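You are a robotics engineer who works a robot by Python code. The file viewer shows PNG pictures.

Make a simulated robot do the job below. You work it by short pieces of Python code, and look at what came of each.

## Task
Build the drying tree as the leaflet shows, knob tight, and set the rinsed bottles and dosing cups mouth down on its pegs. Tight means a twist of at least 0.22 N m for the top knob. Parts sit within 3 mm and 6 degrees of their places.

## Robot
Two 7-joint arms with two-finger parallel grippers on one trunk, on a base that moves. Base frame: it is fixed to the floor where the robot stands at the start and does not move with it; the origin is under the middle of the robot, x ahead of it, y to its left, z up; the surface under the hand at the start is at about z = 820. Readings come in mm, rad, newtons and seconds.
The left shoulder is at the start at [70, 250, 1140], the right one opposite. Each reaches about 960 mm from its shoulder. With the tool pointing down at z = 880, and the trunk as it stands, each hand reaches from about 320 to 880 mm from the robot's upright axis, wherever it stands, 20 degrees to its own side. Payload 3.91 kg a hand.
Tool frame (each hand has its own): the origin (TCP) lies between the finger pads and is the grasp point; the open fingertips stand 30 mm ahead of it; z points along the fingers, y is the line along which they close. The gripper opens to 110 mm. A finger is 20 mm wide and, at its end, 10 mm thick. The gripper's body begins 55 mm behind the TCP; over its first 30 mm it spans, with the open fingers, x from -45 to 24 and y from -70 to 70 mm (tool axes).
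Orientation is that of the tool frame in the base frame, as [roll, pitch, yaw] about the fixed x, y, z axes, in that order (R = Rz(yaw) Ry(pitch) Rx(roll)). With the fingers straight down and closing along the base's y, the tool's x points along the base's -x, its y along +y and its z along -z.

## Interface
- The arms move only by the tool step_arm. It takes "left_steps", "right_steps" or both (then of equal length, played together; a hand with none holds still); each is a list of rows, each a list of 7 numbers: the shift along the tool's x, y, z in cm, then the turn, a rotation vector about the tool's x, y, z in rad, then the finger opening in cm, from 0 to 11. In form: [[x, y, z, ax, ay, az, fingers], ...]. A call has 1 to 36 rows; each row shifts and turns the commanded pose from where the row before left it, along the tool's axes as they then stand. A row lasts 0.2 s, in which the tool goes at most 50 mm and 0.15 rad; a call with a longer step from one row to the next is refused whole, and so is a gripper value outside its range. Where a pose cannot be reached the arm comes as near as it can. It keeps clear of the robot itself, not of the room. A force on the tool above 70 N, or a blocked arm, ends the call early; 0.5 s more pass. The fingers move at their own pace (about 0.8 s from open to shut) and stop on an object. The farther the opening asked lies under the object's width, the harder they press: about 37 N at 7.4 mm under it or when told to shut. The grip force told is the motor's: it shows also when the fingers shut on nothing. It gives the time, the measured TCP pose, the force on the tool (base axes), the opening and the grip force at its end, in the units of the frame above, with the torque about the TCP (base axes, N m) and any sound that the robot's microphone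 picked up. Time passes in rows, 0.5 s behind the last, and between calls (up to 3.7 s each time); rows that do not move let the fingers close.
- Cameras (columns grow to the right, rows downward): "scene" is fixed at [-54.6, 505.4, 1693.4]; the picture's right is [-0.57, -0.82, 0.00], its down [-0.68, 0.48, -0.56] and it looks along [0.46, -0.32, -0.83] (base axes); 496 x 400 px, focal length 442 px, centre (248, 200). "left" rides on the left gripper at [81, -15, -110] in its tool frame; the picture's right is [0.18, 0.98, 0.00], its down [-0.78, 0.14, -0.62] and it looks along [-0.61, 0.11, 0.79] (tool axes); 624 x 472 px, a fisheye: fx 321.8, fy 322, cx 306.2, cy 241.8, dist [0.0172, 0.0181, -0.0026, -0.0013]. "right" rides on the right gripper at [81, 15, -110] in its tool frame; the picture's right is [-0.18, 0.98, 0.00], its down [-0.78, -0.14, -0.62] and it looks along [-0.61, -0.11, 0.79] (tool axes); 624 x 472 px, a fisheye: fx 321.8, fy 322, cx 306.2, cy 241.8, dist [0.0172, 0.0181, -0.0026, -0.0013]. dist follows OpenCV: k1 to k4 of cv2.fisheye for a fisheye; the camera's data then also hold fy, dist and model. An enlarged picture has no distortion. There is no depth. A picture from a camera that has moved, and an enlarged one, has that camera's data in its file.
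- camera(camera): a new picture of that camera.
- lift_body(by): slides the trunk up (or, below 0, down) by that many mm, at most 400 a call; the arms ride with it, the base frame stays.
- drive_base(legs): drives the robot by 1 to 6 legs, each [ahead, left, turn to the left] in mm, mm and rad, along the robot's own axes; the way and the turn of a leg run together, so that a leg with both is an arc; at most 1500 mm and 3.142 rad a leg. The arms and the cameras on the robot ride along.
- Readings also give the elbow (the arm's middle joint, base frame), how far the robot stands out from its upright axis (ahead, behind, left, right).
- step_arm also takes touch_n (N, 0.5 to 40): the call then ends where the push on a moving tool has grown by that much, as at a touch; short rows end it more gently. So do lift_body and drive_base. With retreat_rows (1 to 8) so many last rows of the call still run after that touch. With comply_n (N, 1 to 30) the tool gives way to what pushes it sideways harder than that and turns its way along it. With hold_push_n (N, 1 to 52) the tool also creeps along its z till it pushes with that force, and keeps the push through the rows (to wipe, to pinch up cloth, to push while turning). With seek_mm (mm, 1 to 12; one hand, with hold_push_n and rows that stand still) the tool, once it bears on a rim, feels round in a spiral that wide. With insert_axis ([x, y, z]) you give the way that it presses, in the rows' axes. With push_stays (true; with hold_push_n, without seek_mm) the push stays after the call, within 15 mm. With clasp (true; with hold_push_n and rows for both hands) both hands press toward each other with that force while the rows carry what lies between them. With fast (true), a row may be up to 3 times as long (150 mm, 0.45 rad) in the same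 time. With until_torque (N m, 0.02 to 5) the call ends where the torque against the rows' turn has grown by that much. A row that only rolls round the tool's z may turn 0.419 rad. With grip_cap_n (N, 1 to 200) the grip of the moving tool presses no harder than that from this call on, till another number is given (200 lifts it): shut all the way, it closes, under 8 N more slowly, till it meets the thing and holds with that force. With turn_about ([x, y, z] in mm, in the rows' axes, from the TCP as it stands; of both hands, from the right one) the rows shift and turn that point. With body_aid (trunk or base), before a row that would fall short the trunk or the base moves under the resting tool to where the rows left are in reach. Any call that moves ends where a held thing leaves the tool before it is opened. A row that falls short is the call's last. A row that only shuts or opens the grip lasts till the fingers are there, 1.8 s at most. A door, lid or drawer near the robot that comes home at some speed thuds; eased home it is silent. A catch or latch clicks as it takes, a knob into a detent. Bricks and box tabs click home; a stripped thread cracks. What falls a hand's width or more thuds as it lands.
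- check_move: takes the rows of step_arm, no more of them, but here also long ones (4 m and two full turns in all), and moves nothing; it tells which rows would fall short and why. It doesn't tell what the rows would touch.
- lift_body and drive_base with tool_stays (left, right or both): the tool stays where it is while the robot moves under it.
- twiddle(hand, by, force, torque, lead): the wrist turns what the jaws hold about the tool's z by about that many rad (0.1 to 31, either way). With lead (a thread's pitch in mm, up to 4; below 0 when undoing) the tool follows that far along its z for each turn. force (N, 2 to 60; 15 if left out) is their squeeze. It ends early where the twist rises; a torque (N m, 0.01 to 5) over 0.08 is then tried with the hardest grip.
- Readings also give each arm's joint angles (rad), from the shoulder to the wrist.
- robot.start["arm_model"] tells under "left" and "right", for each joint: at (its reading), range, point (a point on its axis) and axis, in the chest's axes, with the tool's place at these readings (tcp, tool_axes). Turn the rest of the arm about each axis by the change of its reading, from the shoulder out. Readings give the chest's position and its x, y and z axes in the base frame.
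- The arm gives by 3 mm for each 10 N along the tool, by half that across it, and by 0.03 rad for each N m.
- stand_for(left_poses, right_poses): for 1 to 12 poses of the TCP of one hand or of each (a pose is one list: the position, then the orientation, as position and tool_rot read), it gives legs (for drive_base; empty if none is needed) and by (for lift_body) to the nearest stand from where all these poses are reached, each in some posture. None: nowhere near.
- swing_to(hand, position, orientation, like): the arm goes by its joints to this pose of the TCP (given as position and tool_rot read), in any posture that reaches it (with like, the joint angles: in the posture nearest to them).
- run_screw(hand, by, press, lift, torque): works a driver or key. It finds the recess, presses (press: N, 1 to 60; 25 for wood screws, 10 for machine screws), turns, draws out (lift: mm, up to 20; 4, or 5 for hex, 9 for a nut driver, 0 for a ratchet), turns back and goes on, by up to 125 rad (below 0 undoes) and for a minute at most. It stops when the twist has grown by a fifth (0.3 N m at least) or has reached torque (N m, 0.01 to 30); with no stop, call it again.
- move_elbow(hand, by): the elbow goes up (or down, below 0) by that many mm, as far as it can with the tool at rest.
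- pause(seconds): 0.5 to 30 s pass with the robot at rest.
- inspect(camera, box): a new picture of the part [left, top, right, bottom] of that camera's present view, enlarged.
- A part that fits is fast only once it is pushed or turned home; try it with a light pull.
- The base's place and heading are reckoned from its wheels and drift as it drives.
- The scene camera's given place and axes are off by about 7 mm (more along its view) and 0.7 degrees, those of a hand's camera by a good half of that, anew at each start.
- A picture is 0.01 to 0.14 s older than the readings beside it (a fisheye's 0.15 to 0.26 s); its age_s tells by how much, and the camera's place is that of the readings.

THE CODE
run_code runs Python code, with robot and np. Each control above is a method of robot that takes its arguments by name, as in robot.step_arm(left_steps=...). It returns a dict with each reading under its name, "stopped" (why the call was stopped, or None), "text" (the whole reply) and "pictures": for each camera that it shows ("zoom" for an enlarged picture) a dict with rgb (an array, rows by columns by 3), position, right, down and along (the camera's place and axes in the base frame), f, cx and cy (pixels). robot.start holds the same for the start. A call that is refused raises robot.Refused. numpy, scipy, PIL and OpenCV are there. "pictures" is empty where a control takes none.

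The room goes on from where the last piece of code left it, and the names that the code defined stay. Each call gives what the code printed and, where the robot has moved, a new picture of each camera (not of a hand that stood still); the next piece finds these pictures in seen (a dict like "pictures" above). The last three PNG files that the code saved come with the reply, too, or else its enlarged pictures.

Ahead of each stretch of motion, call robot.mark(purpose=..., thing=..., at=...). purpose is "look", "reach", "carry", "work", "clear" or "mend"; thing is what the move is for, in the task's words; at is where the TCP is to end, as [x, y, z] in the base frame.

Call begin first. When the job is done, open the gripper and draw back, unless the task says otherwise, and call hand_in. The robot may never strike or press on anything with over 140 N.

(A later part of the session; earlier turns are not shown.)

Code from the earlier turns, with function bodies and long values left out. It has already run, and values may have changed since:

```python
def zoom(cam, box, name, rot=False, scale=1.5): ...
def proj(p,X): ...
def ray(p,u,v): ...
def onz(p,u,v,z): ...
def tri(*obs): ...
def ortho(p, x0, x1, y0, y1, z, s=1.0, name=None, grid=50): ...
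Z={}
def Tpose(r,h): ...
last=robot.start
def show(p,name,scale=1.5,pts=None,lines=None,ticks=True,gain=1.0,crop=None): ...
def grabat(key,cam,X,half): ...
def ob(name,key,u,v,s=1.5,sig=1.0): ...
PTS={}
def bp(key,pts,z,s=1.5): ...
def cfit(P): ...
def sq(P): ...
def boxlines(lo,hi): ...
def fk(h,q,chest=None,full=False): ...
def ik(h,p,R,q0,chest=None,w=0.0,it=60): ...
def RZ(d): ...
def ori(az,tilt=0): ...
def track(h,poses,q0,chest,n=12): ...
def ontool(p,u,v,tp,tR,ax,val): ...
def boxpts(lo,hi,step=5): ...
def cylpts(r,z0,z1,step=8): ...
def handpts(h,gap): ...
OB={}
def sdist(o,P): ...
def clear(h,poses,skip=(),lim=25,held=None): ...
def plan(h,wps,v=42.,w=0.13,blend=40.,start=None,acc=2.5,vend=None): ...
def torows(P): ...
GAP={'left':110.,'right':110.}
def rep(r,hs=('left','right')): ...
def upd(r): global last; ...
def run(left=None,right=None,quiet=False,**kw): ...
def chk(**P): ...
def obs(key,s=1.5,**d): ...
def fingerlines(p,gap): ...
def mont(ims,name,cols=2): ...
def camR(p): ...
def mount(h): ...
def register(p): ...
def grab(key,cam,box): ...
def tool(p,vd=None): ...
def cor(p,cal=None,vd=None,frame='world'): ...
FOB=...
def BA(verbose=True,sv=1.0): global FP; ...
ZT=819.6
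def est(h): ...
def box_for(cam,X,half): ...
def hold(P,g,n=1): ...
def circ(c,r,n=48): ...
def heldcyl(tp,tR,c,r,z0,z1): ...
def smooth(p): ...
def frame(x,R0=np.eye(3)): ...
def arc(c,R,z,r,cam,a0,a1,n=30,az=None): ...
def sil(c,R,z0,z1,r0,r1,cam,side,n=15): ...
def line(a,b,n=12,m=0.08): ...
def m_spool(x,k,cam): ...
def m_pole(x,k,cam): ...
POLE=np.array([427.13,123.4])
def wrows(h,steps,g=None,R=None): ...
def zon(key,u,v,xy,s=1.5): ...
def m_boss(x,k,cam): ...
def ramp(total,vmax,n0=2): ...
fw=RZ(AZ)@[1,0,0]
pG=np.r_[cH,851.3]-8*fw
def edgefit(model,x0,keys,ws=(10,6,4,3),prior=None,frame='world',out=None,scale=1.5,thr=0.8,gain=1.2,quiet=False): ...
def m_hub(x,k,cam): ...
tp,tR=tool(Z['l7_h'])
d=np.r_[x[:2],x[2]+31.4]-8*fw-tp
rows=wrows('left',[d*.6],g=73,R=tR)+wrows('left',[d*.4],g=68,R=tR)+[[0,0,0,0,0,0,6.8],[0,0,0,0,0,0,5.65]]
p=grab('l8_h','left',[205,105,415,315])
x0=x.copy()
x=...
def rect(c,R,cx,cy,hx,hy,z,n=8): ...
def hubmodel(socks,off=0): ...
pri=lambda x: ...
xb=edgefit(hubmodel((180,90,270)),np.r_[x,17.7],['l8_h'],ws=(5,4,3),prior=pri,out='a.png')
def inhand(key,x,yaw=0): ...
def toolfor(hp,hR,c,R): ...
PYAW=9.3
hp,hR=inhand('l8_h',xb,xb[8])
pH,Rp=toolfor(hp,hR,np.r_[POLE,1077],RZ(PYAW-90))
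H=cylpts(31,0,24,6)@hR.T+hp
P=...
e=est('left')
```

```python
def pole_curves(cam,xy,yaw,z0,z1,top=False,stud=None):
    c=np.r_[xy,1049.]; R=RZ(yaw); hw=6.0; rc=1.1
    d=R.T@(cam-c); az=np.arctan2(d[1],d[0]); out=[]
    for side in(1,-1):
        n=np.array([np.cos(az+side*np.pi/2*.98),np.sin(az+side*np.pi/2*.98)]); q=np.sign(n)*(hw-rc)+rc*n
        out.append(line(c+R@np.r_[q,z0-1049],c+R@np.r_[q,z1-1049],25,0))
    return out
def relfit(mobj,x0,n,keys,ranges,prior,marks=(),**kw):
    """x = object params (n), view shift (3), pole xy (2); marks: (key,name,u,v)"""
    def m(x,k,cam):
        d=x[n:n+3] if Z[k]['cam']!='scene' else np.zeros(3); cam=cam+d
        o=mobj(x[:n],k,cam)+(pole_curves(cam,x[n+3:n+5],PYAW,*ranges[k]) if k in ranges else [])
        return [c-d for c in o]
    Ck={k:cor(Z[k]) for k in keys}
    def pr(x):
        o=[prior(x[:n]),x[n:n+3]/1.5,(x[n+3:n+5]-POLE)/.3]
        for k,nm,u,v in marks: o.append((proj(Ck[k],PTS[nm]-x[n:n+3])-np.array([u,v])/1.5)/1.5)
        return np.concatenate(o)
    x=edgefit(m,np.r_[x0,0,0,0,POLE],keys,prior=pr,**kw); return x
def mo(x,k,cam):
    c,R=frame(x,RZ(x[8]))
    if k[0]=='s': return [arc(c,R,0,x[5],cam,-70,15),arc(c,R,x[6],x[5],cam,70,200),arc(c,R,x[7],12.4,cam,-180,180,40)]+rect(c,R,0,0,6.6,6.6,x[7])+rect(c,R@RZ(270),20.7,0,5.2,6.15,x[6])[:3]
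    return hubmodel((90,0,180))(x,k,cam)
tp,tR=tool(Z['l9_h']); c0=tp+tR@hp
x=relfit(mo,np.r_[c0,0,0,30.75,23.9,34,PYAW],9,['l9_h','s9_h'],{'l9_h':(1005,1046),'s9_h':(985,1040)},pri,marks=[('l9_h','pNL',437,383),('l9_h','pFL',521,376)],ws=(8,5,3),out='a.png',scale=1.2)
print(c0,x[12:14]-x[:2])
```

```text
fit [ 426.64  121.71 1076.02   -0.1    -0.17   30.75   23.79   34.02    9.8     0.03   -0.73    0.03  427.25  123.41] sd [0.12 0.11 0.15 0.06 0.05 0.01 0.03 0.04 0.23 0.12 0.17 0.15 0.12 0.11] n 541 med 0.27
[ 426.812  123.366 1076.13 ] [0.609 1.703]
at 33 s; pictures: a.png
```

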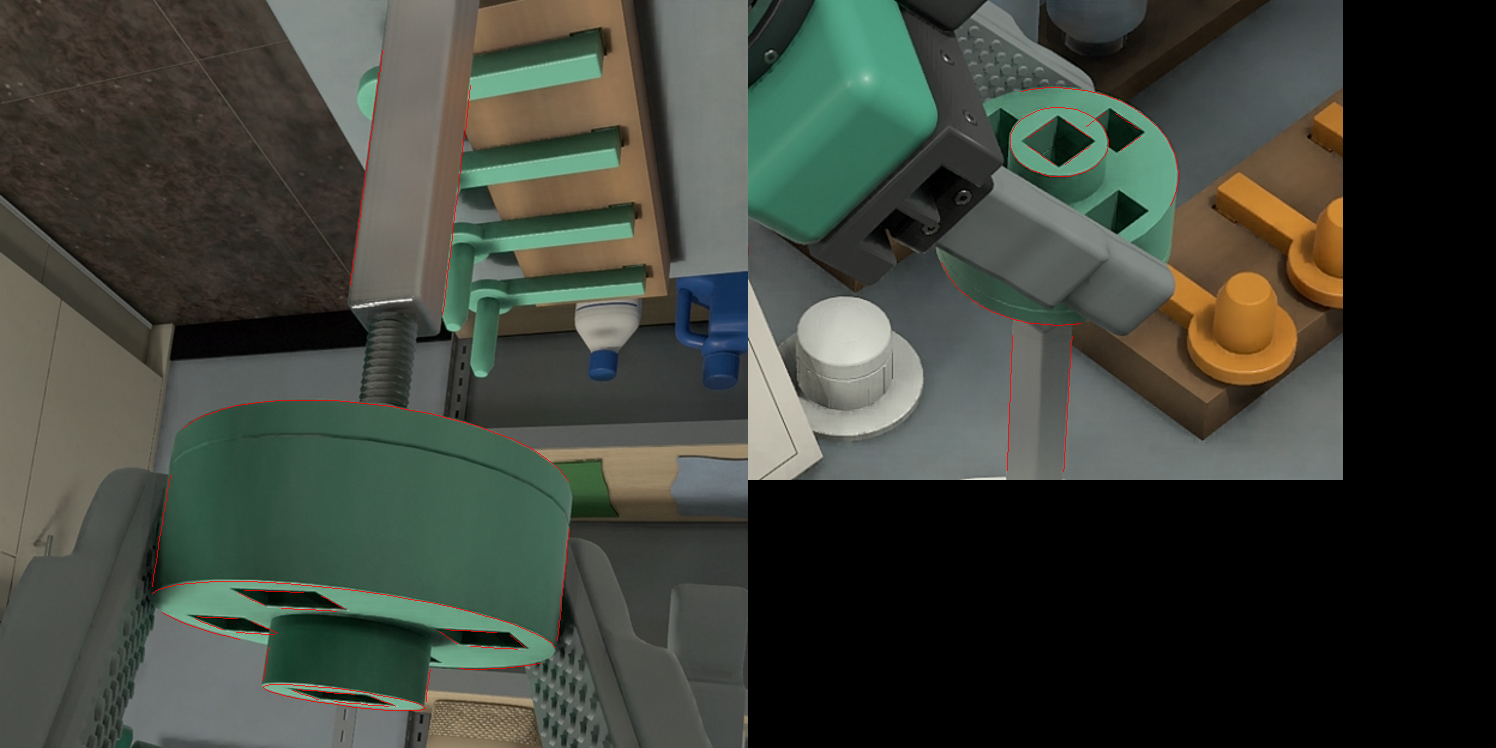

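```python
def thread_on(h,dxy,zb,zfinal,thing,R):
    dx,dy=dxy; d1=zb-1049-3.5
    a=ramp(d1,5,1); st=[[dx*f,dy*f,-s] for s,f in zip(a,[.6,.4]+[0]*20)]+[[0,0,-1.8]]*4+[[0,0,-3]]*2
    done=-np.sum(st,0)[2]; tp=np.array(last[h+'_position'])
    robot.mark(purpose='carry',thing=thing,at=(tp+[dx,dy,zfinal-zb]).tolist())
    r=run(**{h:wrows(h,st,R=R)},touch_n=3)
    if r['stopped'] or abs(r[h+'_contact_force'][2])>2.5: return r
    rest=zb-done-zfinal-5
    if rest>2:
        r=run(**{h:wrows(h,[[0,0,-s] for s in ramp(rest,16)],R=R)},comply_n=3)
        if r['stopped'] or abs(r[h+'_contact_force'][2])>3: return r
    return run(**{h:wrows(h,[[0,0,-1.4]]*8,R=R)},touch_n=2)
r=thread_on('left',x[12:14]-x[:2],x[2],890.4,'green hub',tR)
e=est('left'); print(e[0], (e[0]+e[1]@hp))
show(grab('l10_h','left',[205,50,415,270]),'a.png',gain=1.2)
```

```text
t 36.0 stopped: None
  left [430.6, 130.0, 1070.0] [-3.133, 0.787, 1.219] F [-2.2, 0.2, -0.2] T [0.05, 0.02, -0.03] gap 61.3 grip 21.2 
    q [1.216, 0.913, -0.937, 2.129, 2.1, -1.388, -0.717] elb [312.3, 556.1, 1060.2]
  | left joints allow a turn about the tool's z of: [2.443, -4.363]
t 38.6 stopped: None
  left [430.7, 129.7, 927.2] [-3.138, 0.789, 1.217] F [-1.3, 0.1, -0.2] T [0.04, 0.03, -0.02] gap 61.3 grip 21.6 
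    q [0.944, 0.942, -1.037, 2.124, 1.878, -1.248, -0.916] elb [276.7, 564.2, 999.4]
  | left joints allow a turn about the tool's z of: [2.094, -4.014]
t 40.4 stopped: stopped in row 6 (left hand): the force on the tool changed by as much as was asked; the commanded pose now lies on the row's line, as far along as the tool got
  left [430.0, 130.1, 919.2] [-3.135, 0.787, 1.219] F [-0.5, 0.7, -1.3] T [0.03, 0.04, -0.03] gap 61.3 grip 21.7 
    q [0.934, 0.942, -1.04, 2.121, 1.868, -1.243, -0.923] elb [277.1, 563.9, 997.1]
  | left joints allow a turn about the tool's z of: [2.094, -4.014]
  | stopped in row 6 (left hand): the force on the tool changed by as much as was asked; the commanded pose now lies on the row's line, as far along as the tool got
[430.754 130.569 919.938] [428.421 124.815 890.524]
at 40 s; pictures: scene, left, a.png
```

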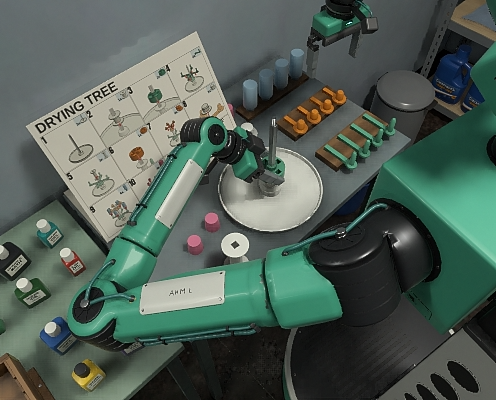

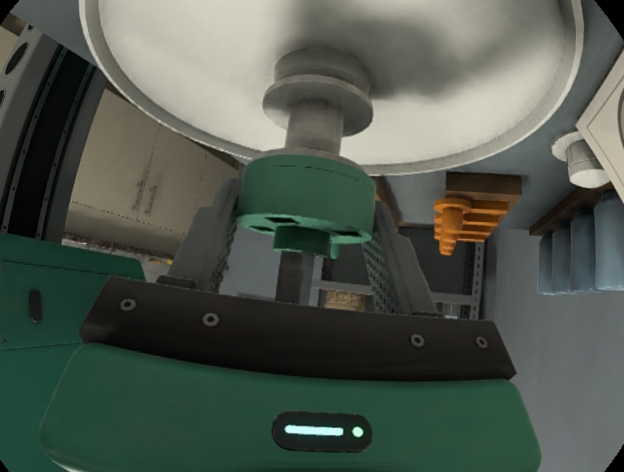

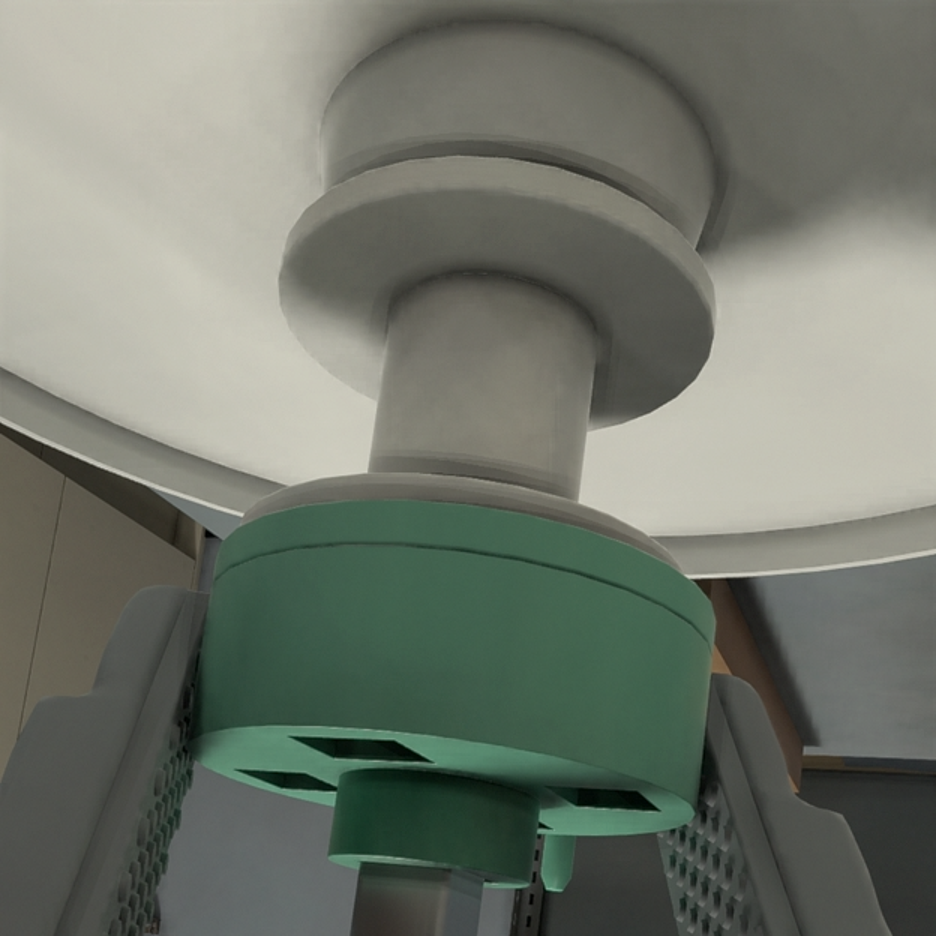

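```python
ZRK=839.3
def arm_curves(c,R,cam,G,parts='bdp'):
    """c: tenon centre at the bar's underside; R x-axis points from tenon to peg"""
    L,e0,hw,hb,rd,d0,d1,rp,hp,rt=[G[k] for k in('L','e0','hw','hb','rd','d0','d1','rp','hp','rt')]
    W=lambda *q: c+R@np.array(q,float); o=[]; cl=R.T@(cam-c); pc=W(L,0,0); xe=L-rd-3
    if 'b' in parts:
        o+=[line(W(-e0,s*hw,hb),W(xe,s*hw,hb),20,.04) for s in(1,-1)]+[line(W(-e0,-hw,hb),W(-e0,hw,hb),10,.15)]
    if 'd' in parts:
        a=np.radians(np.linspace(-150,150,40)); o.append(pc+np.c_[rd*np.cos(a),rd*np.sin(a),np.full(40,d1)]@R.T)
    if 'p' in parts:
        o+=[arc(pc,R,hp,rt,cam,-180,180,24),sil(pc,R,d1+4,G['hs'],rp,rp,cam,1,10),sil(pc,R,d1+4,G['hs'],rp,rp,cam,-1,10)]
    return o
GG=dict(L=83,e0=4.7,hw=5.5,hb=9,rd=15.5,d0=3,d1=9,rp=6.5,hp=52,rt=3,hs=42)
# first guesses from the right camera's start picture
for q in ([(643,358),(676,345)],[(500,419),(528,406)],[(364,476),(390,465)],[(232,529),(259,519)]): print(bp('r_racks',q,848).round(1).tolist())
print(zon('s_racks',419,513,[443,-56.5],2),zon('l5_sp',590,222,[446,-68]))
show(grab('r_g1','right',[262,0,362,100]),'a.png')
show(grabat('s_g1','scene',[405,-65,860],22),'b.png',2)
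C1=np.array(last['chest position'])+[0,0,150]
for nm,azs in (('near',[9.3]),('left',[9.3,-80.7]),('far',[-80,-170.7]),('right',[99.3]),('right cw',[-80,-170,-260.7])):
    a=azs[-1]; pp_=np.r_[POLE,946]-68*RZ(a)@[1,0,0]
    ps=[(np.array([395,-65,870.]),ori(9.3))]+[(np.array([450,-65,1000.]),ori(b)) for b in azs[:-1]]+[(pp_,ori(a))]
    o=track('right',ps,last['right_joint angles'],C1)[-1]; print(nm,o[0].round(2),round(o[1],1),round(o[2],3),'elb',o[3].round(0),'wr',o[4].round(0))
```

```text
[[446.3, -65.7, 848.0], [444.7, -54.6, 848.0]]
[[454.7, -116.2, 848.0], [452.7, -106.0, 848.0]]
[[463.1, -167.8, 848.0], [461.4, -157.6, 848.0]]
[[471.1, -221.2, 848.0], [469.7, -210.1, 848.0]]
[444.41  -55.239 847.805] [446.865 -67.957 846.336]
near [ 1.37  0.02 -1.81  1.87 -1.84  1.4  -1.4 ] 0.0 0.0 elb [ 461. -238. 1204.] wr [ 360.  112. 1136.]
left [ 1.36 -0.15 -1.77  1.54 -1.78  1.4  -0.01] 0.0 0.0 elb [ 453. -172. 1202.] wr [ 416.  191. 1136.]
far [ 1.38 -0.01 -1.75  1.49 -1.75  1.38  1.38] 0.0 0.0 elb [ 462. -227. 1210.] wr [ 494.  134. 1136.]
right [ 1.61  0.11 -2.02  1.83 -1.65  1.13 -3.  ] 0.0 0.147 elb [ 470. -277. 1296.] wr [ 438.   56. 1136.]
right cw [ 1.11  0.21 -1.5   1.83 -2.01  1.65  2.99] 0.0 0.0 elb [ 425. -313. 1114.] wr [ 438.   56. 1136.]
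at 40 s; pictures: a.png, b.png
```

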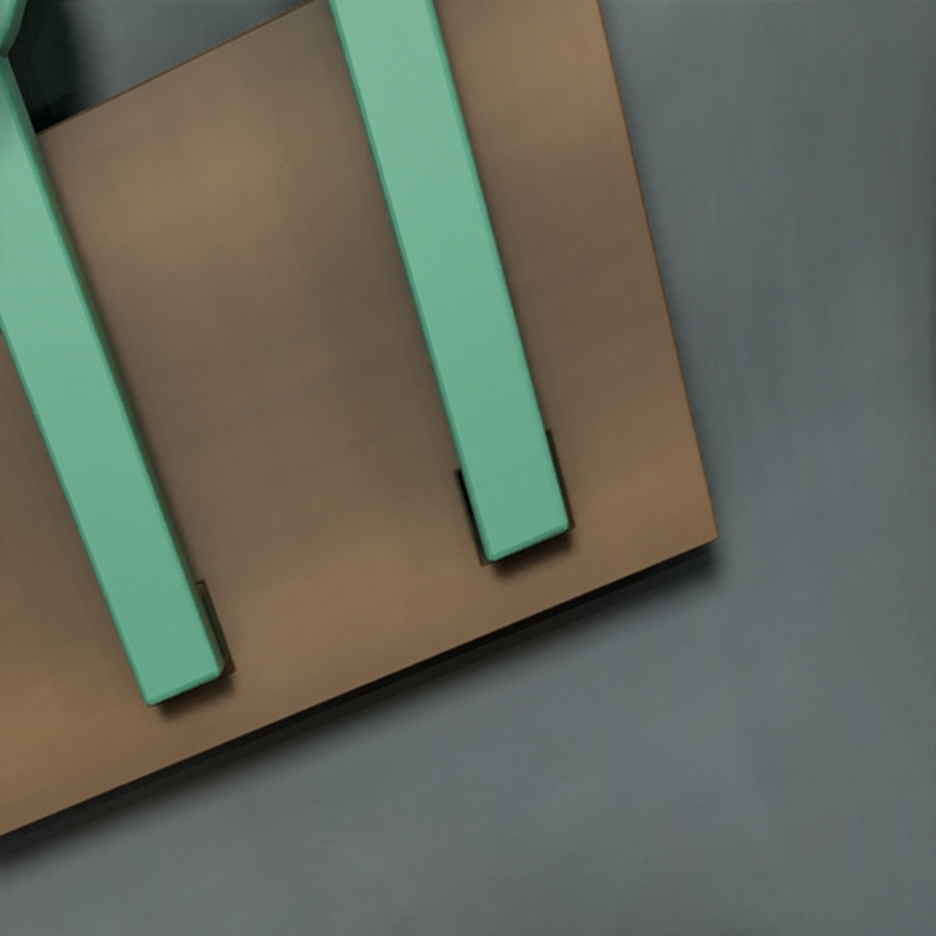

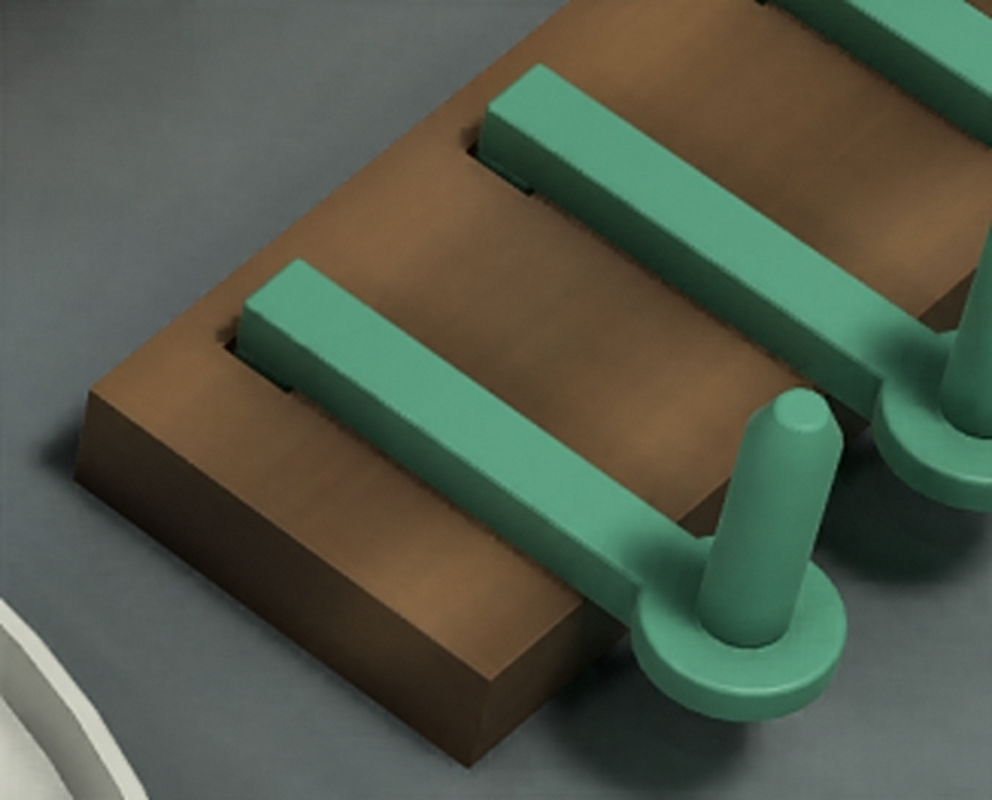

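```python
OB['ghub']=('cyl',*POLE,31,890,914.5); OB['ghubb']=('cyl',*POLE,12.5,890,924.5)
OB['lspool']=('cyl',307.3,300,14,ZT,915); OB['lspoolt']=('cyl',307.3,300,28,910.5,915); OB['lspoolb']=('cyl',307.3,300,28,ZT,824)
OB['grack']=('box',432.2,-142.6,9.3,36,104,ZT,848.5); OB['orack']=('box',570.5,-120,9.3,36,104,ZT,848.5)
for i in range(1,5):
    OB[f'Q{i}']=('cyl',*PTS[f'Q{i}'][:2],6.6,848,892); OB[f'Qd{i}']=('cyl',*PTS[f'Q{i}'][:2],15.5,840,848.5); OB[f'P{i}']=('cyl',*PTS[f'P{i}'][:2],19,840,873)
print({k:PTS[k].round(1) for k in('Q1','Q2','Q3','Q4')})
RL=ori(-70,45); gL=np.array([307.3,300,864])-10*RL[:,2]; wL=gL-75*RL[:,2]+[0,0,15]
e=est('left'); PL=[e,(e[0],e[1],76.)]
PL=PL+plan('left',[(e[0]-70*e[1][:,2]+[0,0,10],e[1],76),([345,345,1000],ori(-78,45),72),(wL,RL,72)],start=PL[-1],blend=[40,50])[1:]
A0=-35.7
e=est('right'); q=PTS['Q1']
PR=plan('right',[([q[0]+4,q[1],950],ori(A0),36),([q[0],q[1],886],ori(A0),36)],start=e,v=30,blend=40)
print(len(PL),len(PR)); print(clear('left',PL[1:])); print(clear('right',PR)); chk(left=PL); chk(right=PR)
robot.mark(purpose='reach',thing='green arm 1',at=PR[-1][0].tolist())
r=run(left=PL,right=PR)
e=est('right'); print(e[0]); est('left')
show(grab('r1_a','right',[215,110,505,330]),'a.png')
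show(grab('r1_b','right',[0,130,270,330]),'b.png')
```

```text
{'Q1': array([363.4, -74.1, 891.8]), 'Q2': array([ 371.9, -125.4,  891.5]), 'Q3': array([ 380.3, -175.9,  892.6]), 'Q4': array([ 388.5, -226.7,  893.1])}
13 12
[(6.1, 'ghub', 'finger', 0), (9.8, 'spool', 'finger', 0), (13.7, 'pole', 'boss', 0), (21.4, 'lspoolt', 'finger', 10), (21.4, 'pole', 'body', 0), (24.6, 'ghubb', 'finger', 0)]
[(7.5, 'grack', 'finger', 11), (7.9, 'Qd1', 'finger', 11), (10.6, 'Q1', 'finger', 9), (14.8, 'Qd2', 'finger', 11), (19.3, 'Q2', 'finger', 10)]
every row is in reach
every row is in reach
t 44.0 stopped: None
  left [286.8, 358.8, 939.7] [-3.14, 0.783, 1.922] F [0.7, 0.0, -0.2] T [0.0, 0.01, -0.03] gap 72.0 grip 0.0 
    q [0.843, 2.072, -1.323, 2.466, 2.377, -0.649, -1.393] elb [-59.0, 610.0, 1257.5]
  right [362.2, -74.5, 886.5] [-3.14, 0.003, 2.518] F [-0.4, 0.6, -0.1] T [0.0, 0.01, 0.04] gap 36.1 grip 0.1 
    q [1.492, 0.543, -1.696, 2.327, -1.738, 1.497, -0.724] elb [421.4, -441.2, 1109.1]
  | left joints allow a turn about the tool's z of: [1.92, -4.887]
  | right joints allow a turn about the tool's z of: [3.84, -2.269]
[361.563 -73.986 887.589]
at 44 s; pictures: scene, right, left, a.png, b.png
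```

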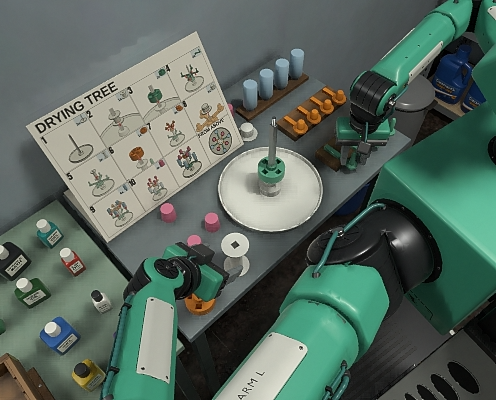

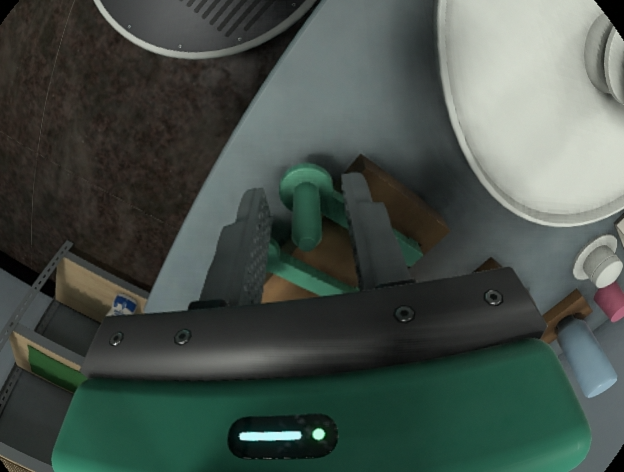

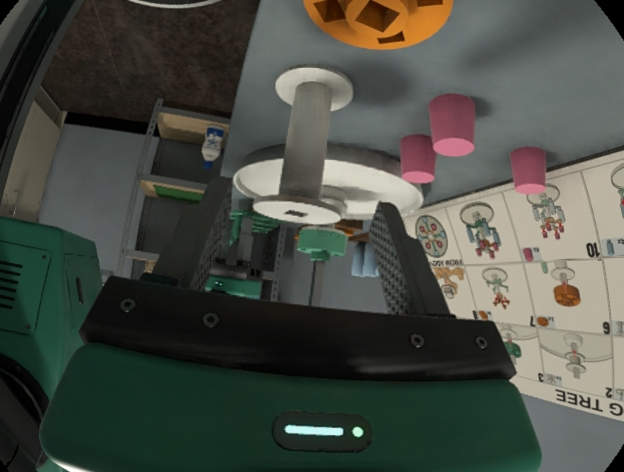

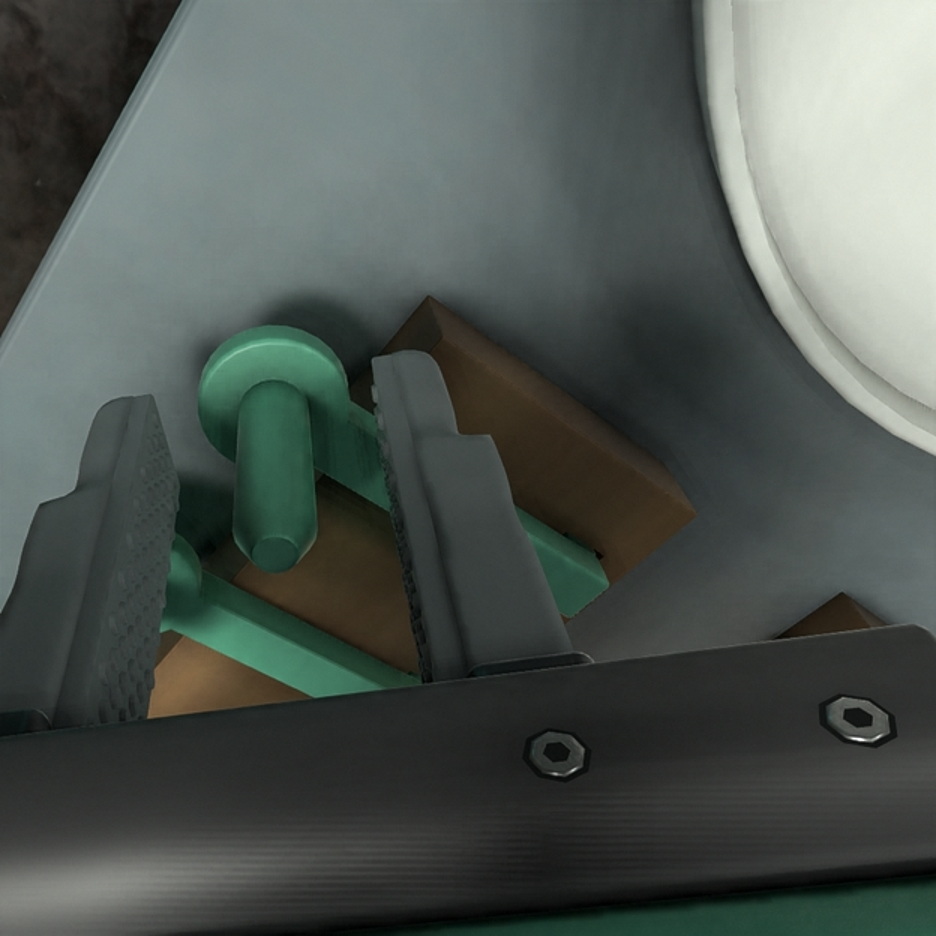

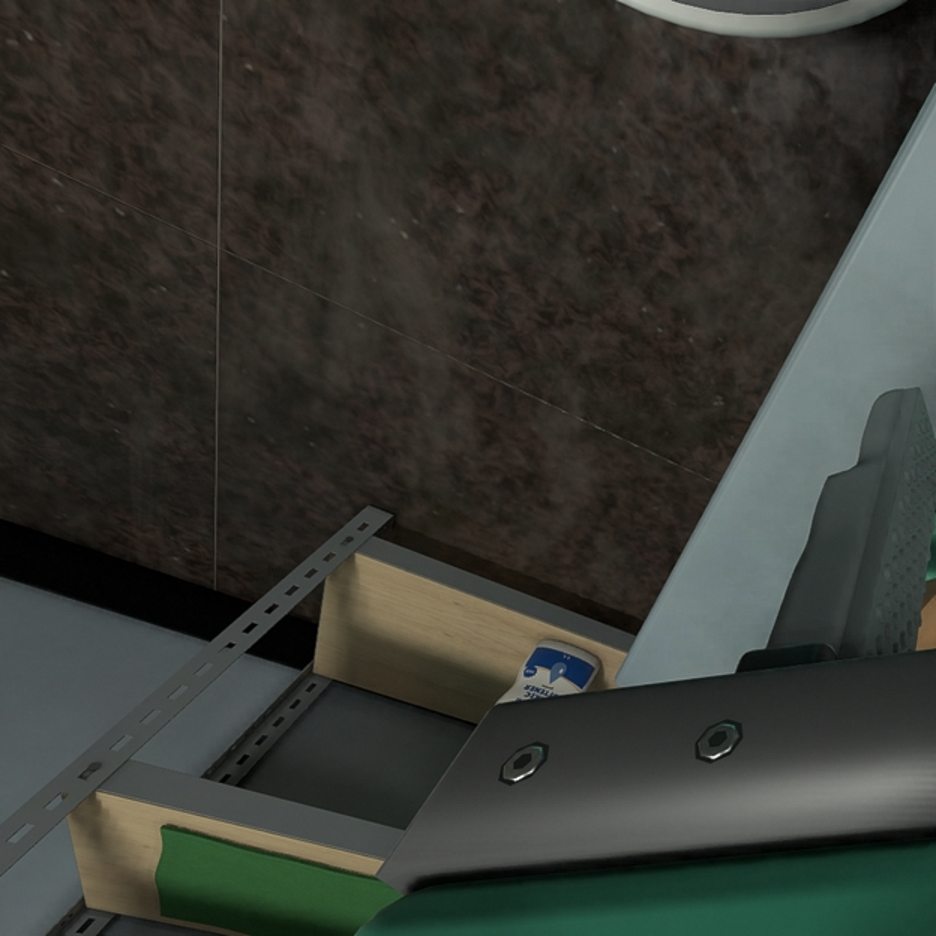

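```python
obs('r1_a',G2=(441,341),G2b=(430,296),G1=(697,514),Q1=(274,553),O2b=(842,592))
obs('l5_sp',G2=(387,119),G2b=(393,63),G1=(620,118),G1b=(626,61),Q1=(320,322),Q2=(358,404),P1=(856,277),P2=(828,373),P3=(805,445),P4=(787,504),O2b=(863,57))
obs('s_g1',2,G1=(91,390),G1b=(75,479),G2=(490,680),G2b=(469,768),Q1=(802,410))
obs('r_g1',G1=(718,538))
FOB+=[('r1_a',152,394,1,-1,36.1),('r1_a',372,358,1,1,36.1)]
BA(verbose=('G','Q'))
GK=['L','e0','hw','hb','rd','d1','rp','hp','rt']
def m_g(x,k,cam):
    G=dict(GG); G.update(zip(GK,x[4:])); c=np.array(x[:3]); R=RZ(x[3])
    o=arm_curves(c,R,cam,G)
    if k=='r1_a': return [o[0][:6],o[2],o[3][8:32]]+o[4:]
    if k=='r_g1': return o[:3]
    if k=='l5_sp': return [o[0][:3],o[1][:3],o[0][11:],o[1][11:]]+o[2:]
    return o
x0=np.r_[441,-60.9,839.6,189.3,[GG[k] for k in GK]]; x0[4]=78.7
xg=edgefit(m_g,x0,['r1_a','r_g1','s_g1','l5_sp'],ws=(10,6,4,3),out='a.png',scale=1.1,prior=lambda x:np.array([(x[2]-839.6)/.1,(x[5]-4.7)/.01]))
print(dict(zip(GK,xg[4:].round(2))))
show(grabat('s_hub','scene',np.r_[POLE,915],20),'b.png',2)
show(grabat('l11_hub','left',np.r_[POLE,915],35),'c.png')
```

```text
r1 d [0.1 1.5 0.3] [ 0.09 -0.03 -0.04] true-read [-1.2 -1.5 -0.5]
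l0 d [-0.2 -0.7  0.1] [-0.09 -0.04 -0.03] true-read [-0.5 -0.4  0.4]
l2 d [-1.3 -1.5 -0.6] [0.03 0.07 0.  ] true-read [ 1.  -0.2  1.6]
l3 d [ 0.4  1.4 -1.3] [-0.01  0.05  0.12] true-read [0.8 0.7 0.5]
l5 d [ 0.4 -0.6 -0.1] [ 0.04 -0.04 -0.05] true-read [-0.5  0.8 -0.3]
r12 d [ 0.6  0.2 -0.7] [-0.01  0.03 -0.06] true-read [-0.3  0.9  0.9]
l6 d [ 0.2 -0.2  1.2] [-0.09  0.04  0.  ] true-read [ 0.2 -0.   1.4]
finger [ 9.697  0.962 29.878]
left [2.04 1.16 1.28] [0.05 0.3  0.2 ] sd [0.42 0.31 0.61] [0.08 0.09 0.08]
right [-2.46 -0.46  4.36] [ 0.02 -0.19 -0.01] sd [0.48 0.43 0.63] [0.13 0.14 0.11]
scene [-6.21  3.83  1.43] [ 0.45 -0.57  0.76] sd [1.78 1.62 1.7 ] [0.08 0.1  0.09]
finger res [[-0.0, -0.0], [0.0, -1.0], [-4.0, -2.0], [1.0, 3.0], [1.0, -1.0], [-0.0, -1.0], [1.0, 3.0], [1.0, 2.0], [0.0, 3.0], [-0.0, 4.0], [1.0, -6.0], [-51.0, -130.0], [-124.0, -119.0]]
G1 [450.1 -34.  839.4] [1.8, 1.1, 0.8, 1.8, 1.1, 0.5, 0.8, 0.4]
G2 [379.6 -45.8 839.2] [1.1, 0.8, 1.2, 1.5, 0.4, 0.5]
G3 [ 484.1 -238.7  839.3] [0.4, 0.5, 1.2]
G4 [ 413.2 -250.3  839.3] [0.8, 0.4]
G1b [450.  -34.  820.2] [1.0, 0.3, 1.9, 0.2, 0.6]
G2b [379.2 -45.3 820.4] [1.2, 0.4, 0.4, 0.4, 0.5]
Q1 [363.3 -74.2 891.3] [0.6, 0.8, 0.4, 0.4, 0.3, 0.6]
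Q2 [ 371.8 -125.8  890.7] [0.6, 0.3, 0.4, 0.8]
Q3 [ 380.2 -176.2  892.1] [0.4, 0.2, 0.4]
Q4 [ 388.5 -227.1  892.7] [0.4, 0.2]
L11 [613.2 209.7 906.8] [6.0, 1.6, 0.4]
L13 [580.2 408.4 907.8] [1.2, 2.8, 1.4, 6.4]
fit [440.77 -61.4  839.6  189.41  78.38   4.7    5.84   9.7   13.86   9.73   6.41  51.98   3.54] sd [0.06 0.05 0.1  0.07 0.07 0.01 0.03 0.12 0.05 0.14 0.05 0.14 0.05] n 368 med 0.26
{'L': np.float64(78.38), 'e0': np.float64(4.7), 'hw': np.float64(5.84), 'hb': np.float64(9.7), 'rd': np.float64(13.86), 'd1': np.float64(9.73), 'rp': np.float64(6.41), 'hp': np.float64(51.98), 'rt': np.float64(3.54)}
at 44 s; pictures: a.png, b.png, c.png
```

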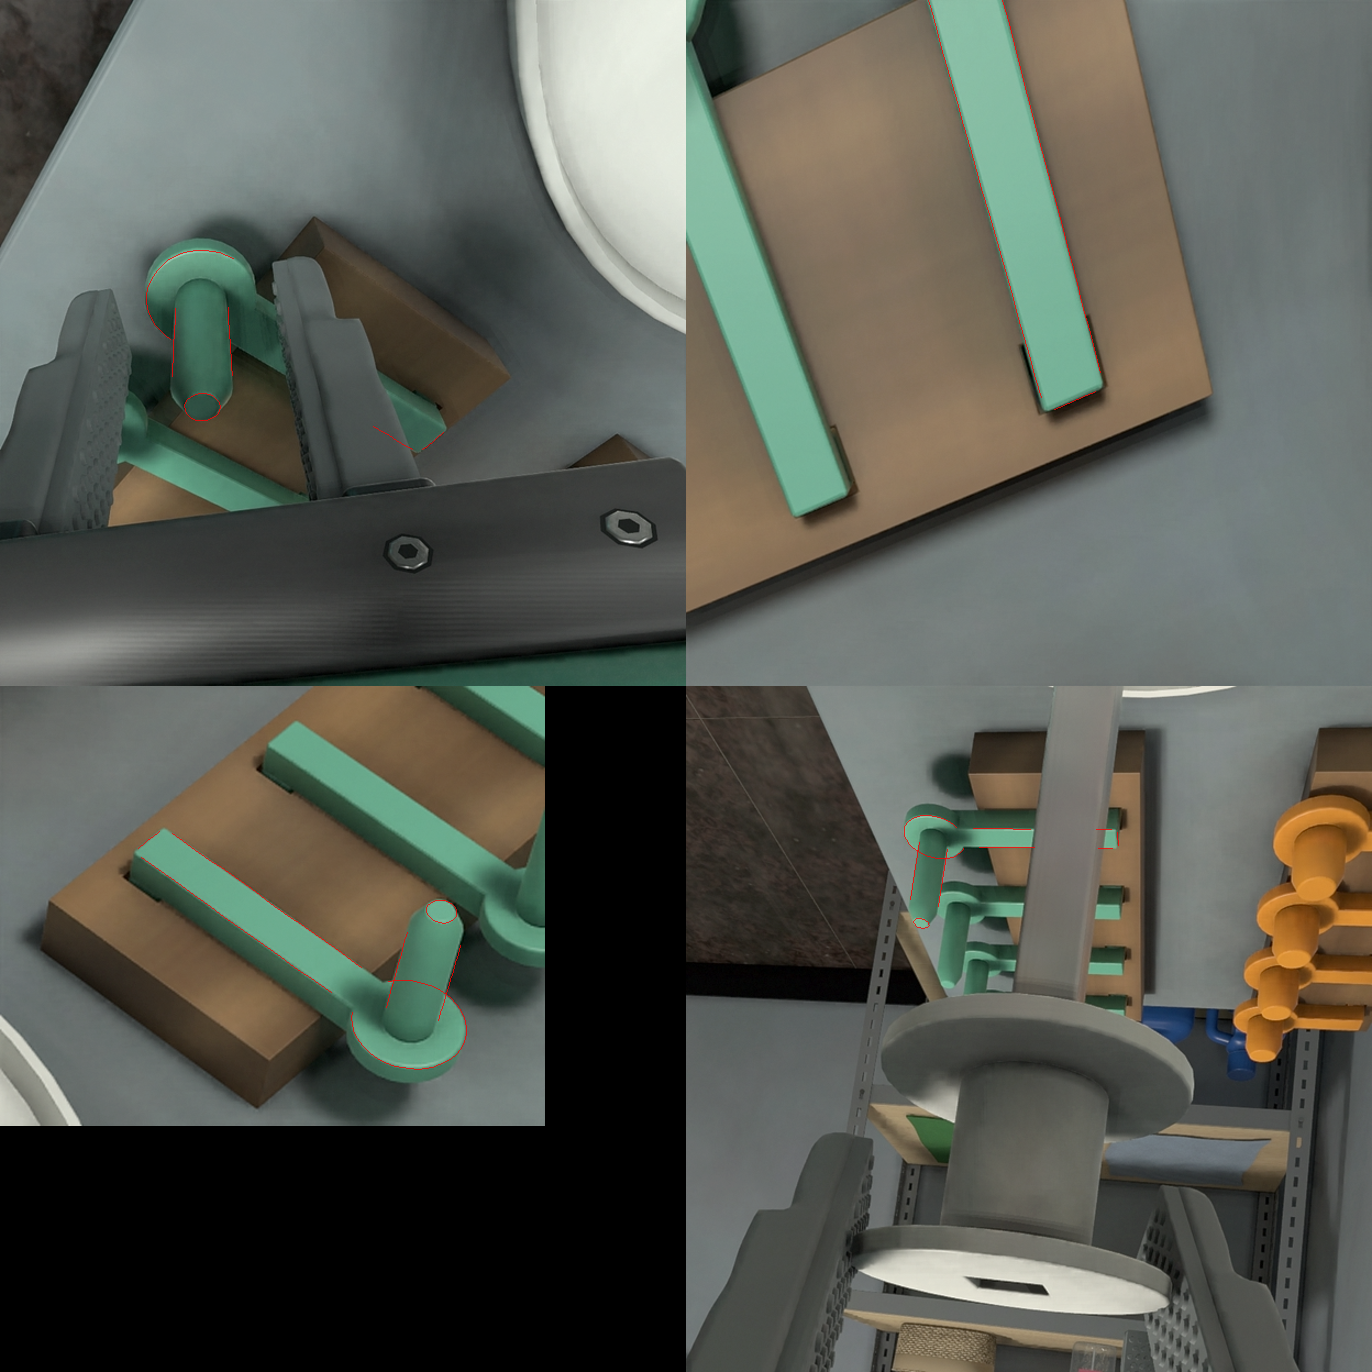

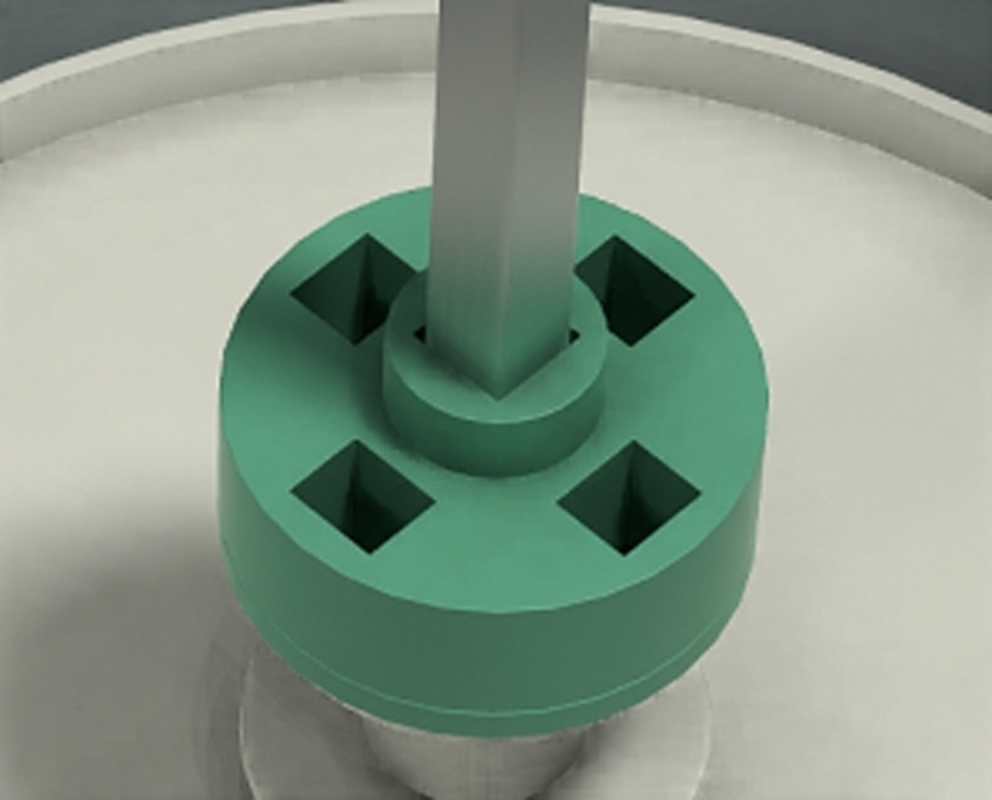

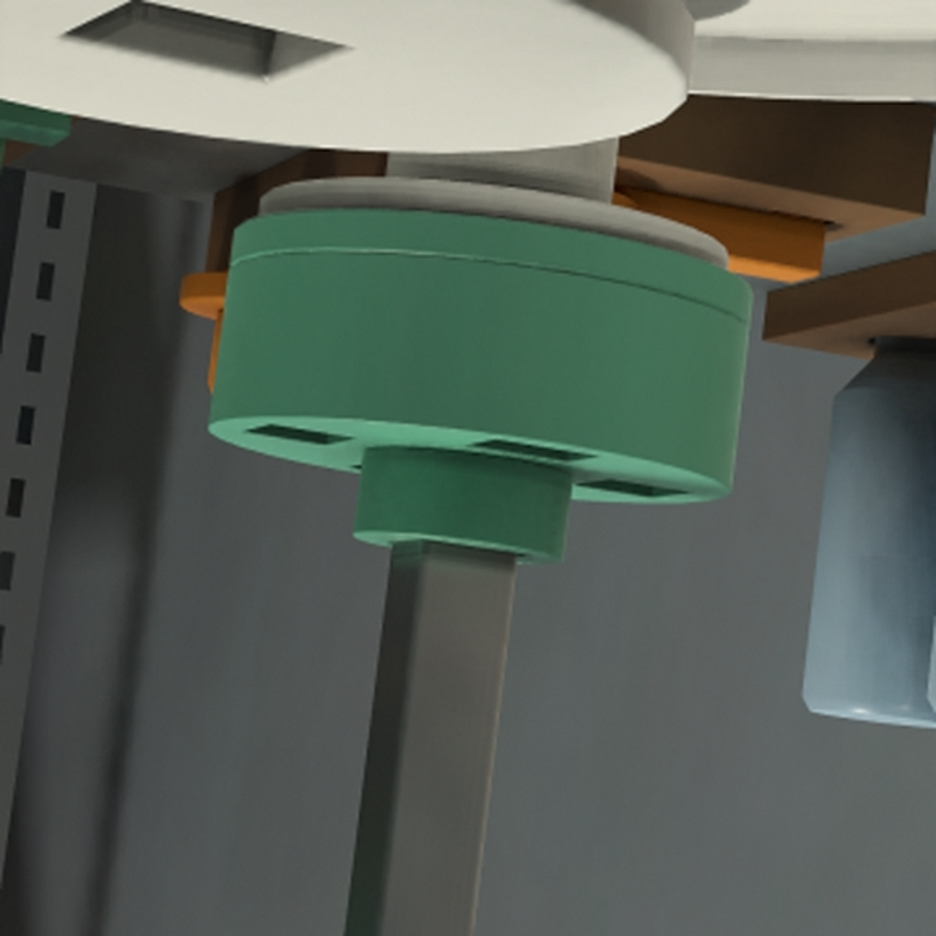

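```python
FOB[-2:]=[('r1_a',152/1.5,394/1.5,1,-1,36.1),('r1_a',372/1.5,358/1.5,1,1,36.1)]
BA(verbose=('Q',))
GG.update(L=78.2,e0=5.0,hw=5.9,hb=9.9,rd=13.9,d1=9.9,rp=6.4,hp=52,rt=3.55)
def m_h(x,k,cam):
    c,R=frame([*x[:3],0,0],RZ(x[3])); o=[arc(c,R,23.9,30.8,cam,-150,150,50),arc(c,R,34,12.4,cam,-120,120),arc(c,R,0,30.8,cam,-60,60)]
    for a in(90,180): o+=rect(c,R@RZ(a),x[4],0,x[5],x[6],23.9)
    o+=rect(c,R,x[4],0,x[5],x[6],23.9)[1:3]+rect(c,R@RZ(270),x[4],0,x[5],x[6],23.9)[:2]
    return o
xh=edgefit(m_h,[427.3,123.4,890.5,9.5,21,5.35,6.35],['s_hub'],ws=(8,5,3),out='a.png',scale=2,prior=lambda x:np.array([(x[2]-890.4)/.2]))
tp,tR=tool(Z['r1_a']); pg=np.array(xg[:3])+RZ(xg[3])@[xg[4],0,0]; print(tp,pg)
```

```text
r1 d [-0.   1.5  0.3] [ 0.09 -0.04 -0.03] true-read [-1.3 -1.5 -0.5]
l0 d [-0.1 -0.7  0.2] [-0.09 -0.04 -0.03] true-read [-0.4 -0.5  0.4]
l2 d [-1.2 -1.6 -0.6] [0.03 0.07 0.  ] true-read [ 1.  -0.3  1.6]
l3 d [ 0.4  1.4 -1.3] [-0.02  0.06  0.12] true-read [0.8 0.7 0.5]
l5 d [ 0.4 -0.6 -0.1] [ 0.03 -0.04 -0.05] true-read [-0.5  0.9 -0.3]
r12 d [ 0.5  0.2 -0.7] [-0.01  0.02 -0.05] true-read [-0.4  0.9  0.9]
l6 d [ 0.2 -0.2  1.2] [-0.09  0.04  0.  ] true-read [ 0.3 -0.   1.4]
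finger [ 9.726  0.946 29.879]
left [2.03 1.17 1.32] [0.05 0.3  0.21] sd [0.41 0.31 0.6 ] [0.08 0.09 0.08]
right [-2.58 -0.35  4.36] [ 0.04 -0.19  0.01] sd [0.47 0.42 0.63] [0.12 0.14 0.1 ]
scene [-6.15  3.87  1.36] [ 0.45 -0.57  0.75] sd [1.77 1.61 1.69] [0.08 0.1  0.09]
finger res [[-0.0, -0.0], [0.0, -1.0], [-3.0, -2.0], [1.0, 4.0], [1.0, -1.0], [-0.0, -2.0], [1.0, 3.0], [0.0, 1.0], [-0.0, 2.0], [-1.0, 2.0], [0.0, -7.0], [-1.0, 0.0], [0.0, 0.0]]
Q1 [363.4 -74.2 891.3] [0.6, 0.8, 0.4, 0.4, 0.3, 0.6]
Q2 [ 371.8 -125.8  890.7] [0.6, 0.3, 0.4, 0.8]
Q3 [ 380.2 -176.2  892.1] [0.4, 0.2, 0.4]
Q4 [ 388.5 -227.1  892.7] [0.4, 0.2]
L11 [613.3 209.7 906.7] [6.0, 1.6, 0.4]
L13 [580.2 408.4 907.7] [1.2, 2.8, 1.4, 6.4]
fit [427.51 123.35 890.35   9.72  21.     5.28   6.3 ] sd [0.12 0.1  0.19 0.1  0.04 0.04 0.04] n 205 med 0.22
[361.809 -73.558 887.374] [363.449 -74.209 839.6  ]
at 44 s; pictures: a.png
```

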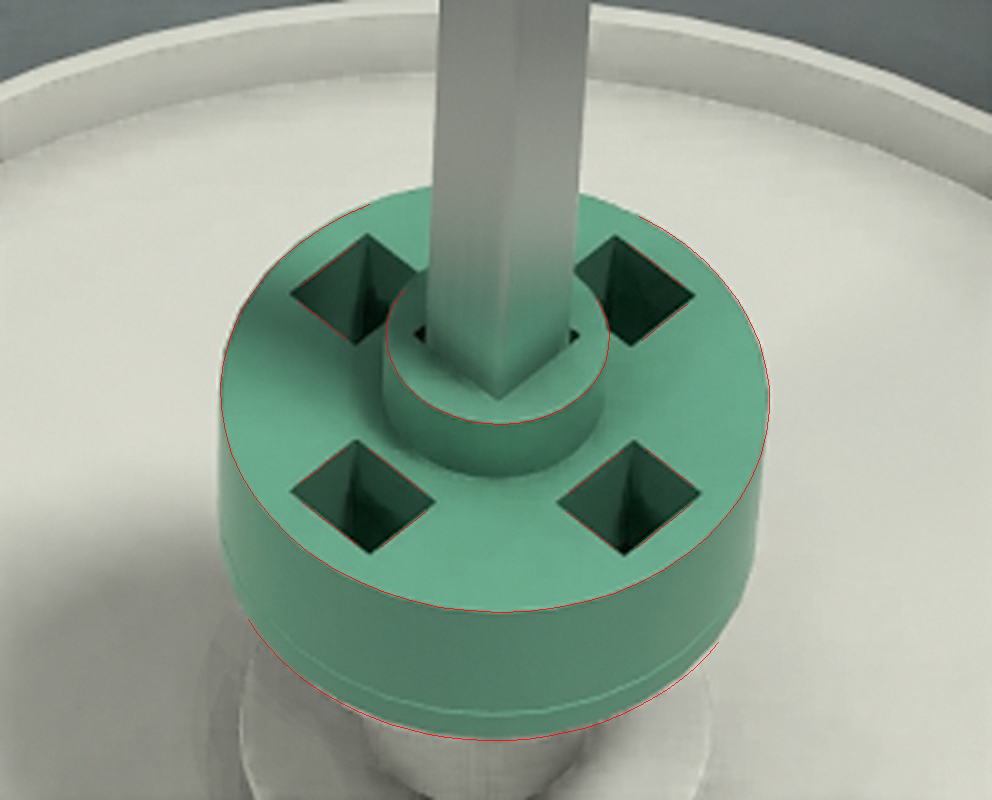

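```python
HUB=np.array([427.5,123.35]); HYAW=9.7
def settle_close(h,d,R,g_open,g):
    d=np.array(d,float)
    rows=wrows(h,[d*.6],g=(GAP[h]+g_open)/2,R=R)+wrows(h,[d*.4],g=g_open,R=R)+[[0,0,0,0,0,0,g_open/10],[0,0,0,0,0,0,g/10]]
    return run(**{h:rows})
d=np.r_[pg[:2],883.0]-tp
robot.mark(purpose='reach',thing='green arm 1',at=(tp+d).tolist())
r=settle_close('right',d,tR,24,7)
if 9<r['right_finger_gap']<14:
    robot.mark(purpose='carry',thing='green arm 1',at=(tp+d+[0,0,150]).tolist())
    r=upd(robot.lift_body(by=150,tool_stays='left')); rep(r)
    e=est('right'); print(e[0]); print(last['chest position'])
    show(grab('r2_a','right',[255,150,445,330]),'a.png')
    show(grabat('s2_a','scene',e[0]+[40,7,-35],35),'b.png',2)
```

```text
t 45.6 stopped: None
  right [364.7, -75.3, 881.9] [-3.141, 0.003, 2.518] F [-0.2, 0.0, 0.6] T [-0.01, 0.01, 0.03] gap 11.7 grip 21.3 
    q [1.484, 0.548, -1.703, 2.32, -1.751, 1.492, -0.735] elb [419.1, -441.6, 1103.7]
  | left_mean force: [-0.01, 0.13, -0.16]
  | right_mean force: [-0.09, -0.14, -0.06]
  | right joints allow a turn about the tool's z of: [3.84, -2.269]
t 48.4 stopped: None
  left [287.4, 357.5, 938.4] [-3.14, 0.783, 1.922] F [0.3, 0.5, 0.0] T [0.01, 0.01, -0.02] gap 72.0 grip 0.1 
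    q [0.747, 1.777, -1.637, 2.285, 2.286, -0.361, -1.614] elb [29.0, 644.3, 1330.6]
  right [363.3, -75.7, 1031.9] [-3.14, 0.003, 2.518] F [1.1, 0.3, 0.2] T [-0.02, -0.03, -0.04] gap 11.7 grip 21.9 
    q [1.491, 0.548, -1.705, 2.321, -1.745, 1.491, -0.733] elb [421.6, -440.8, 1255.7]
[ 364.078  -75.717 1031.785]
[4.6, 0.9, 1287.9]
at 48 s; pictures: scene, right, a.png, b.png
```

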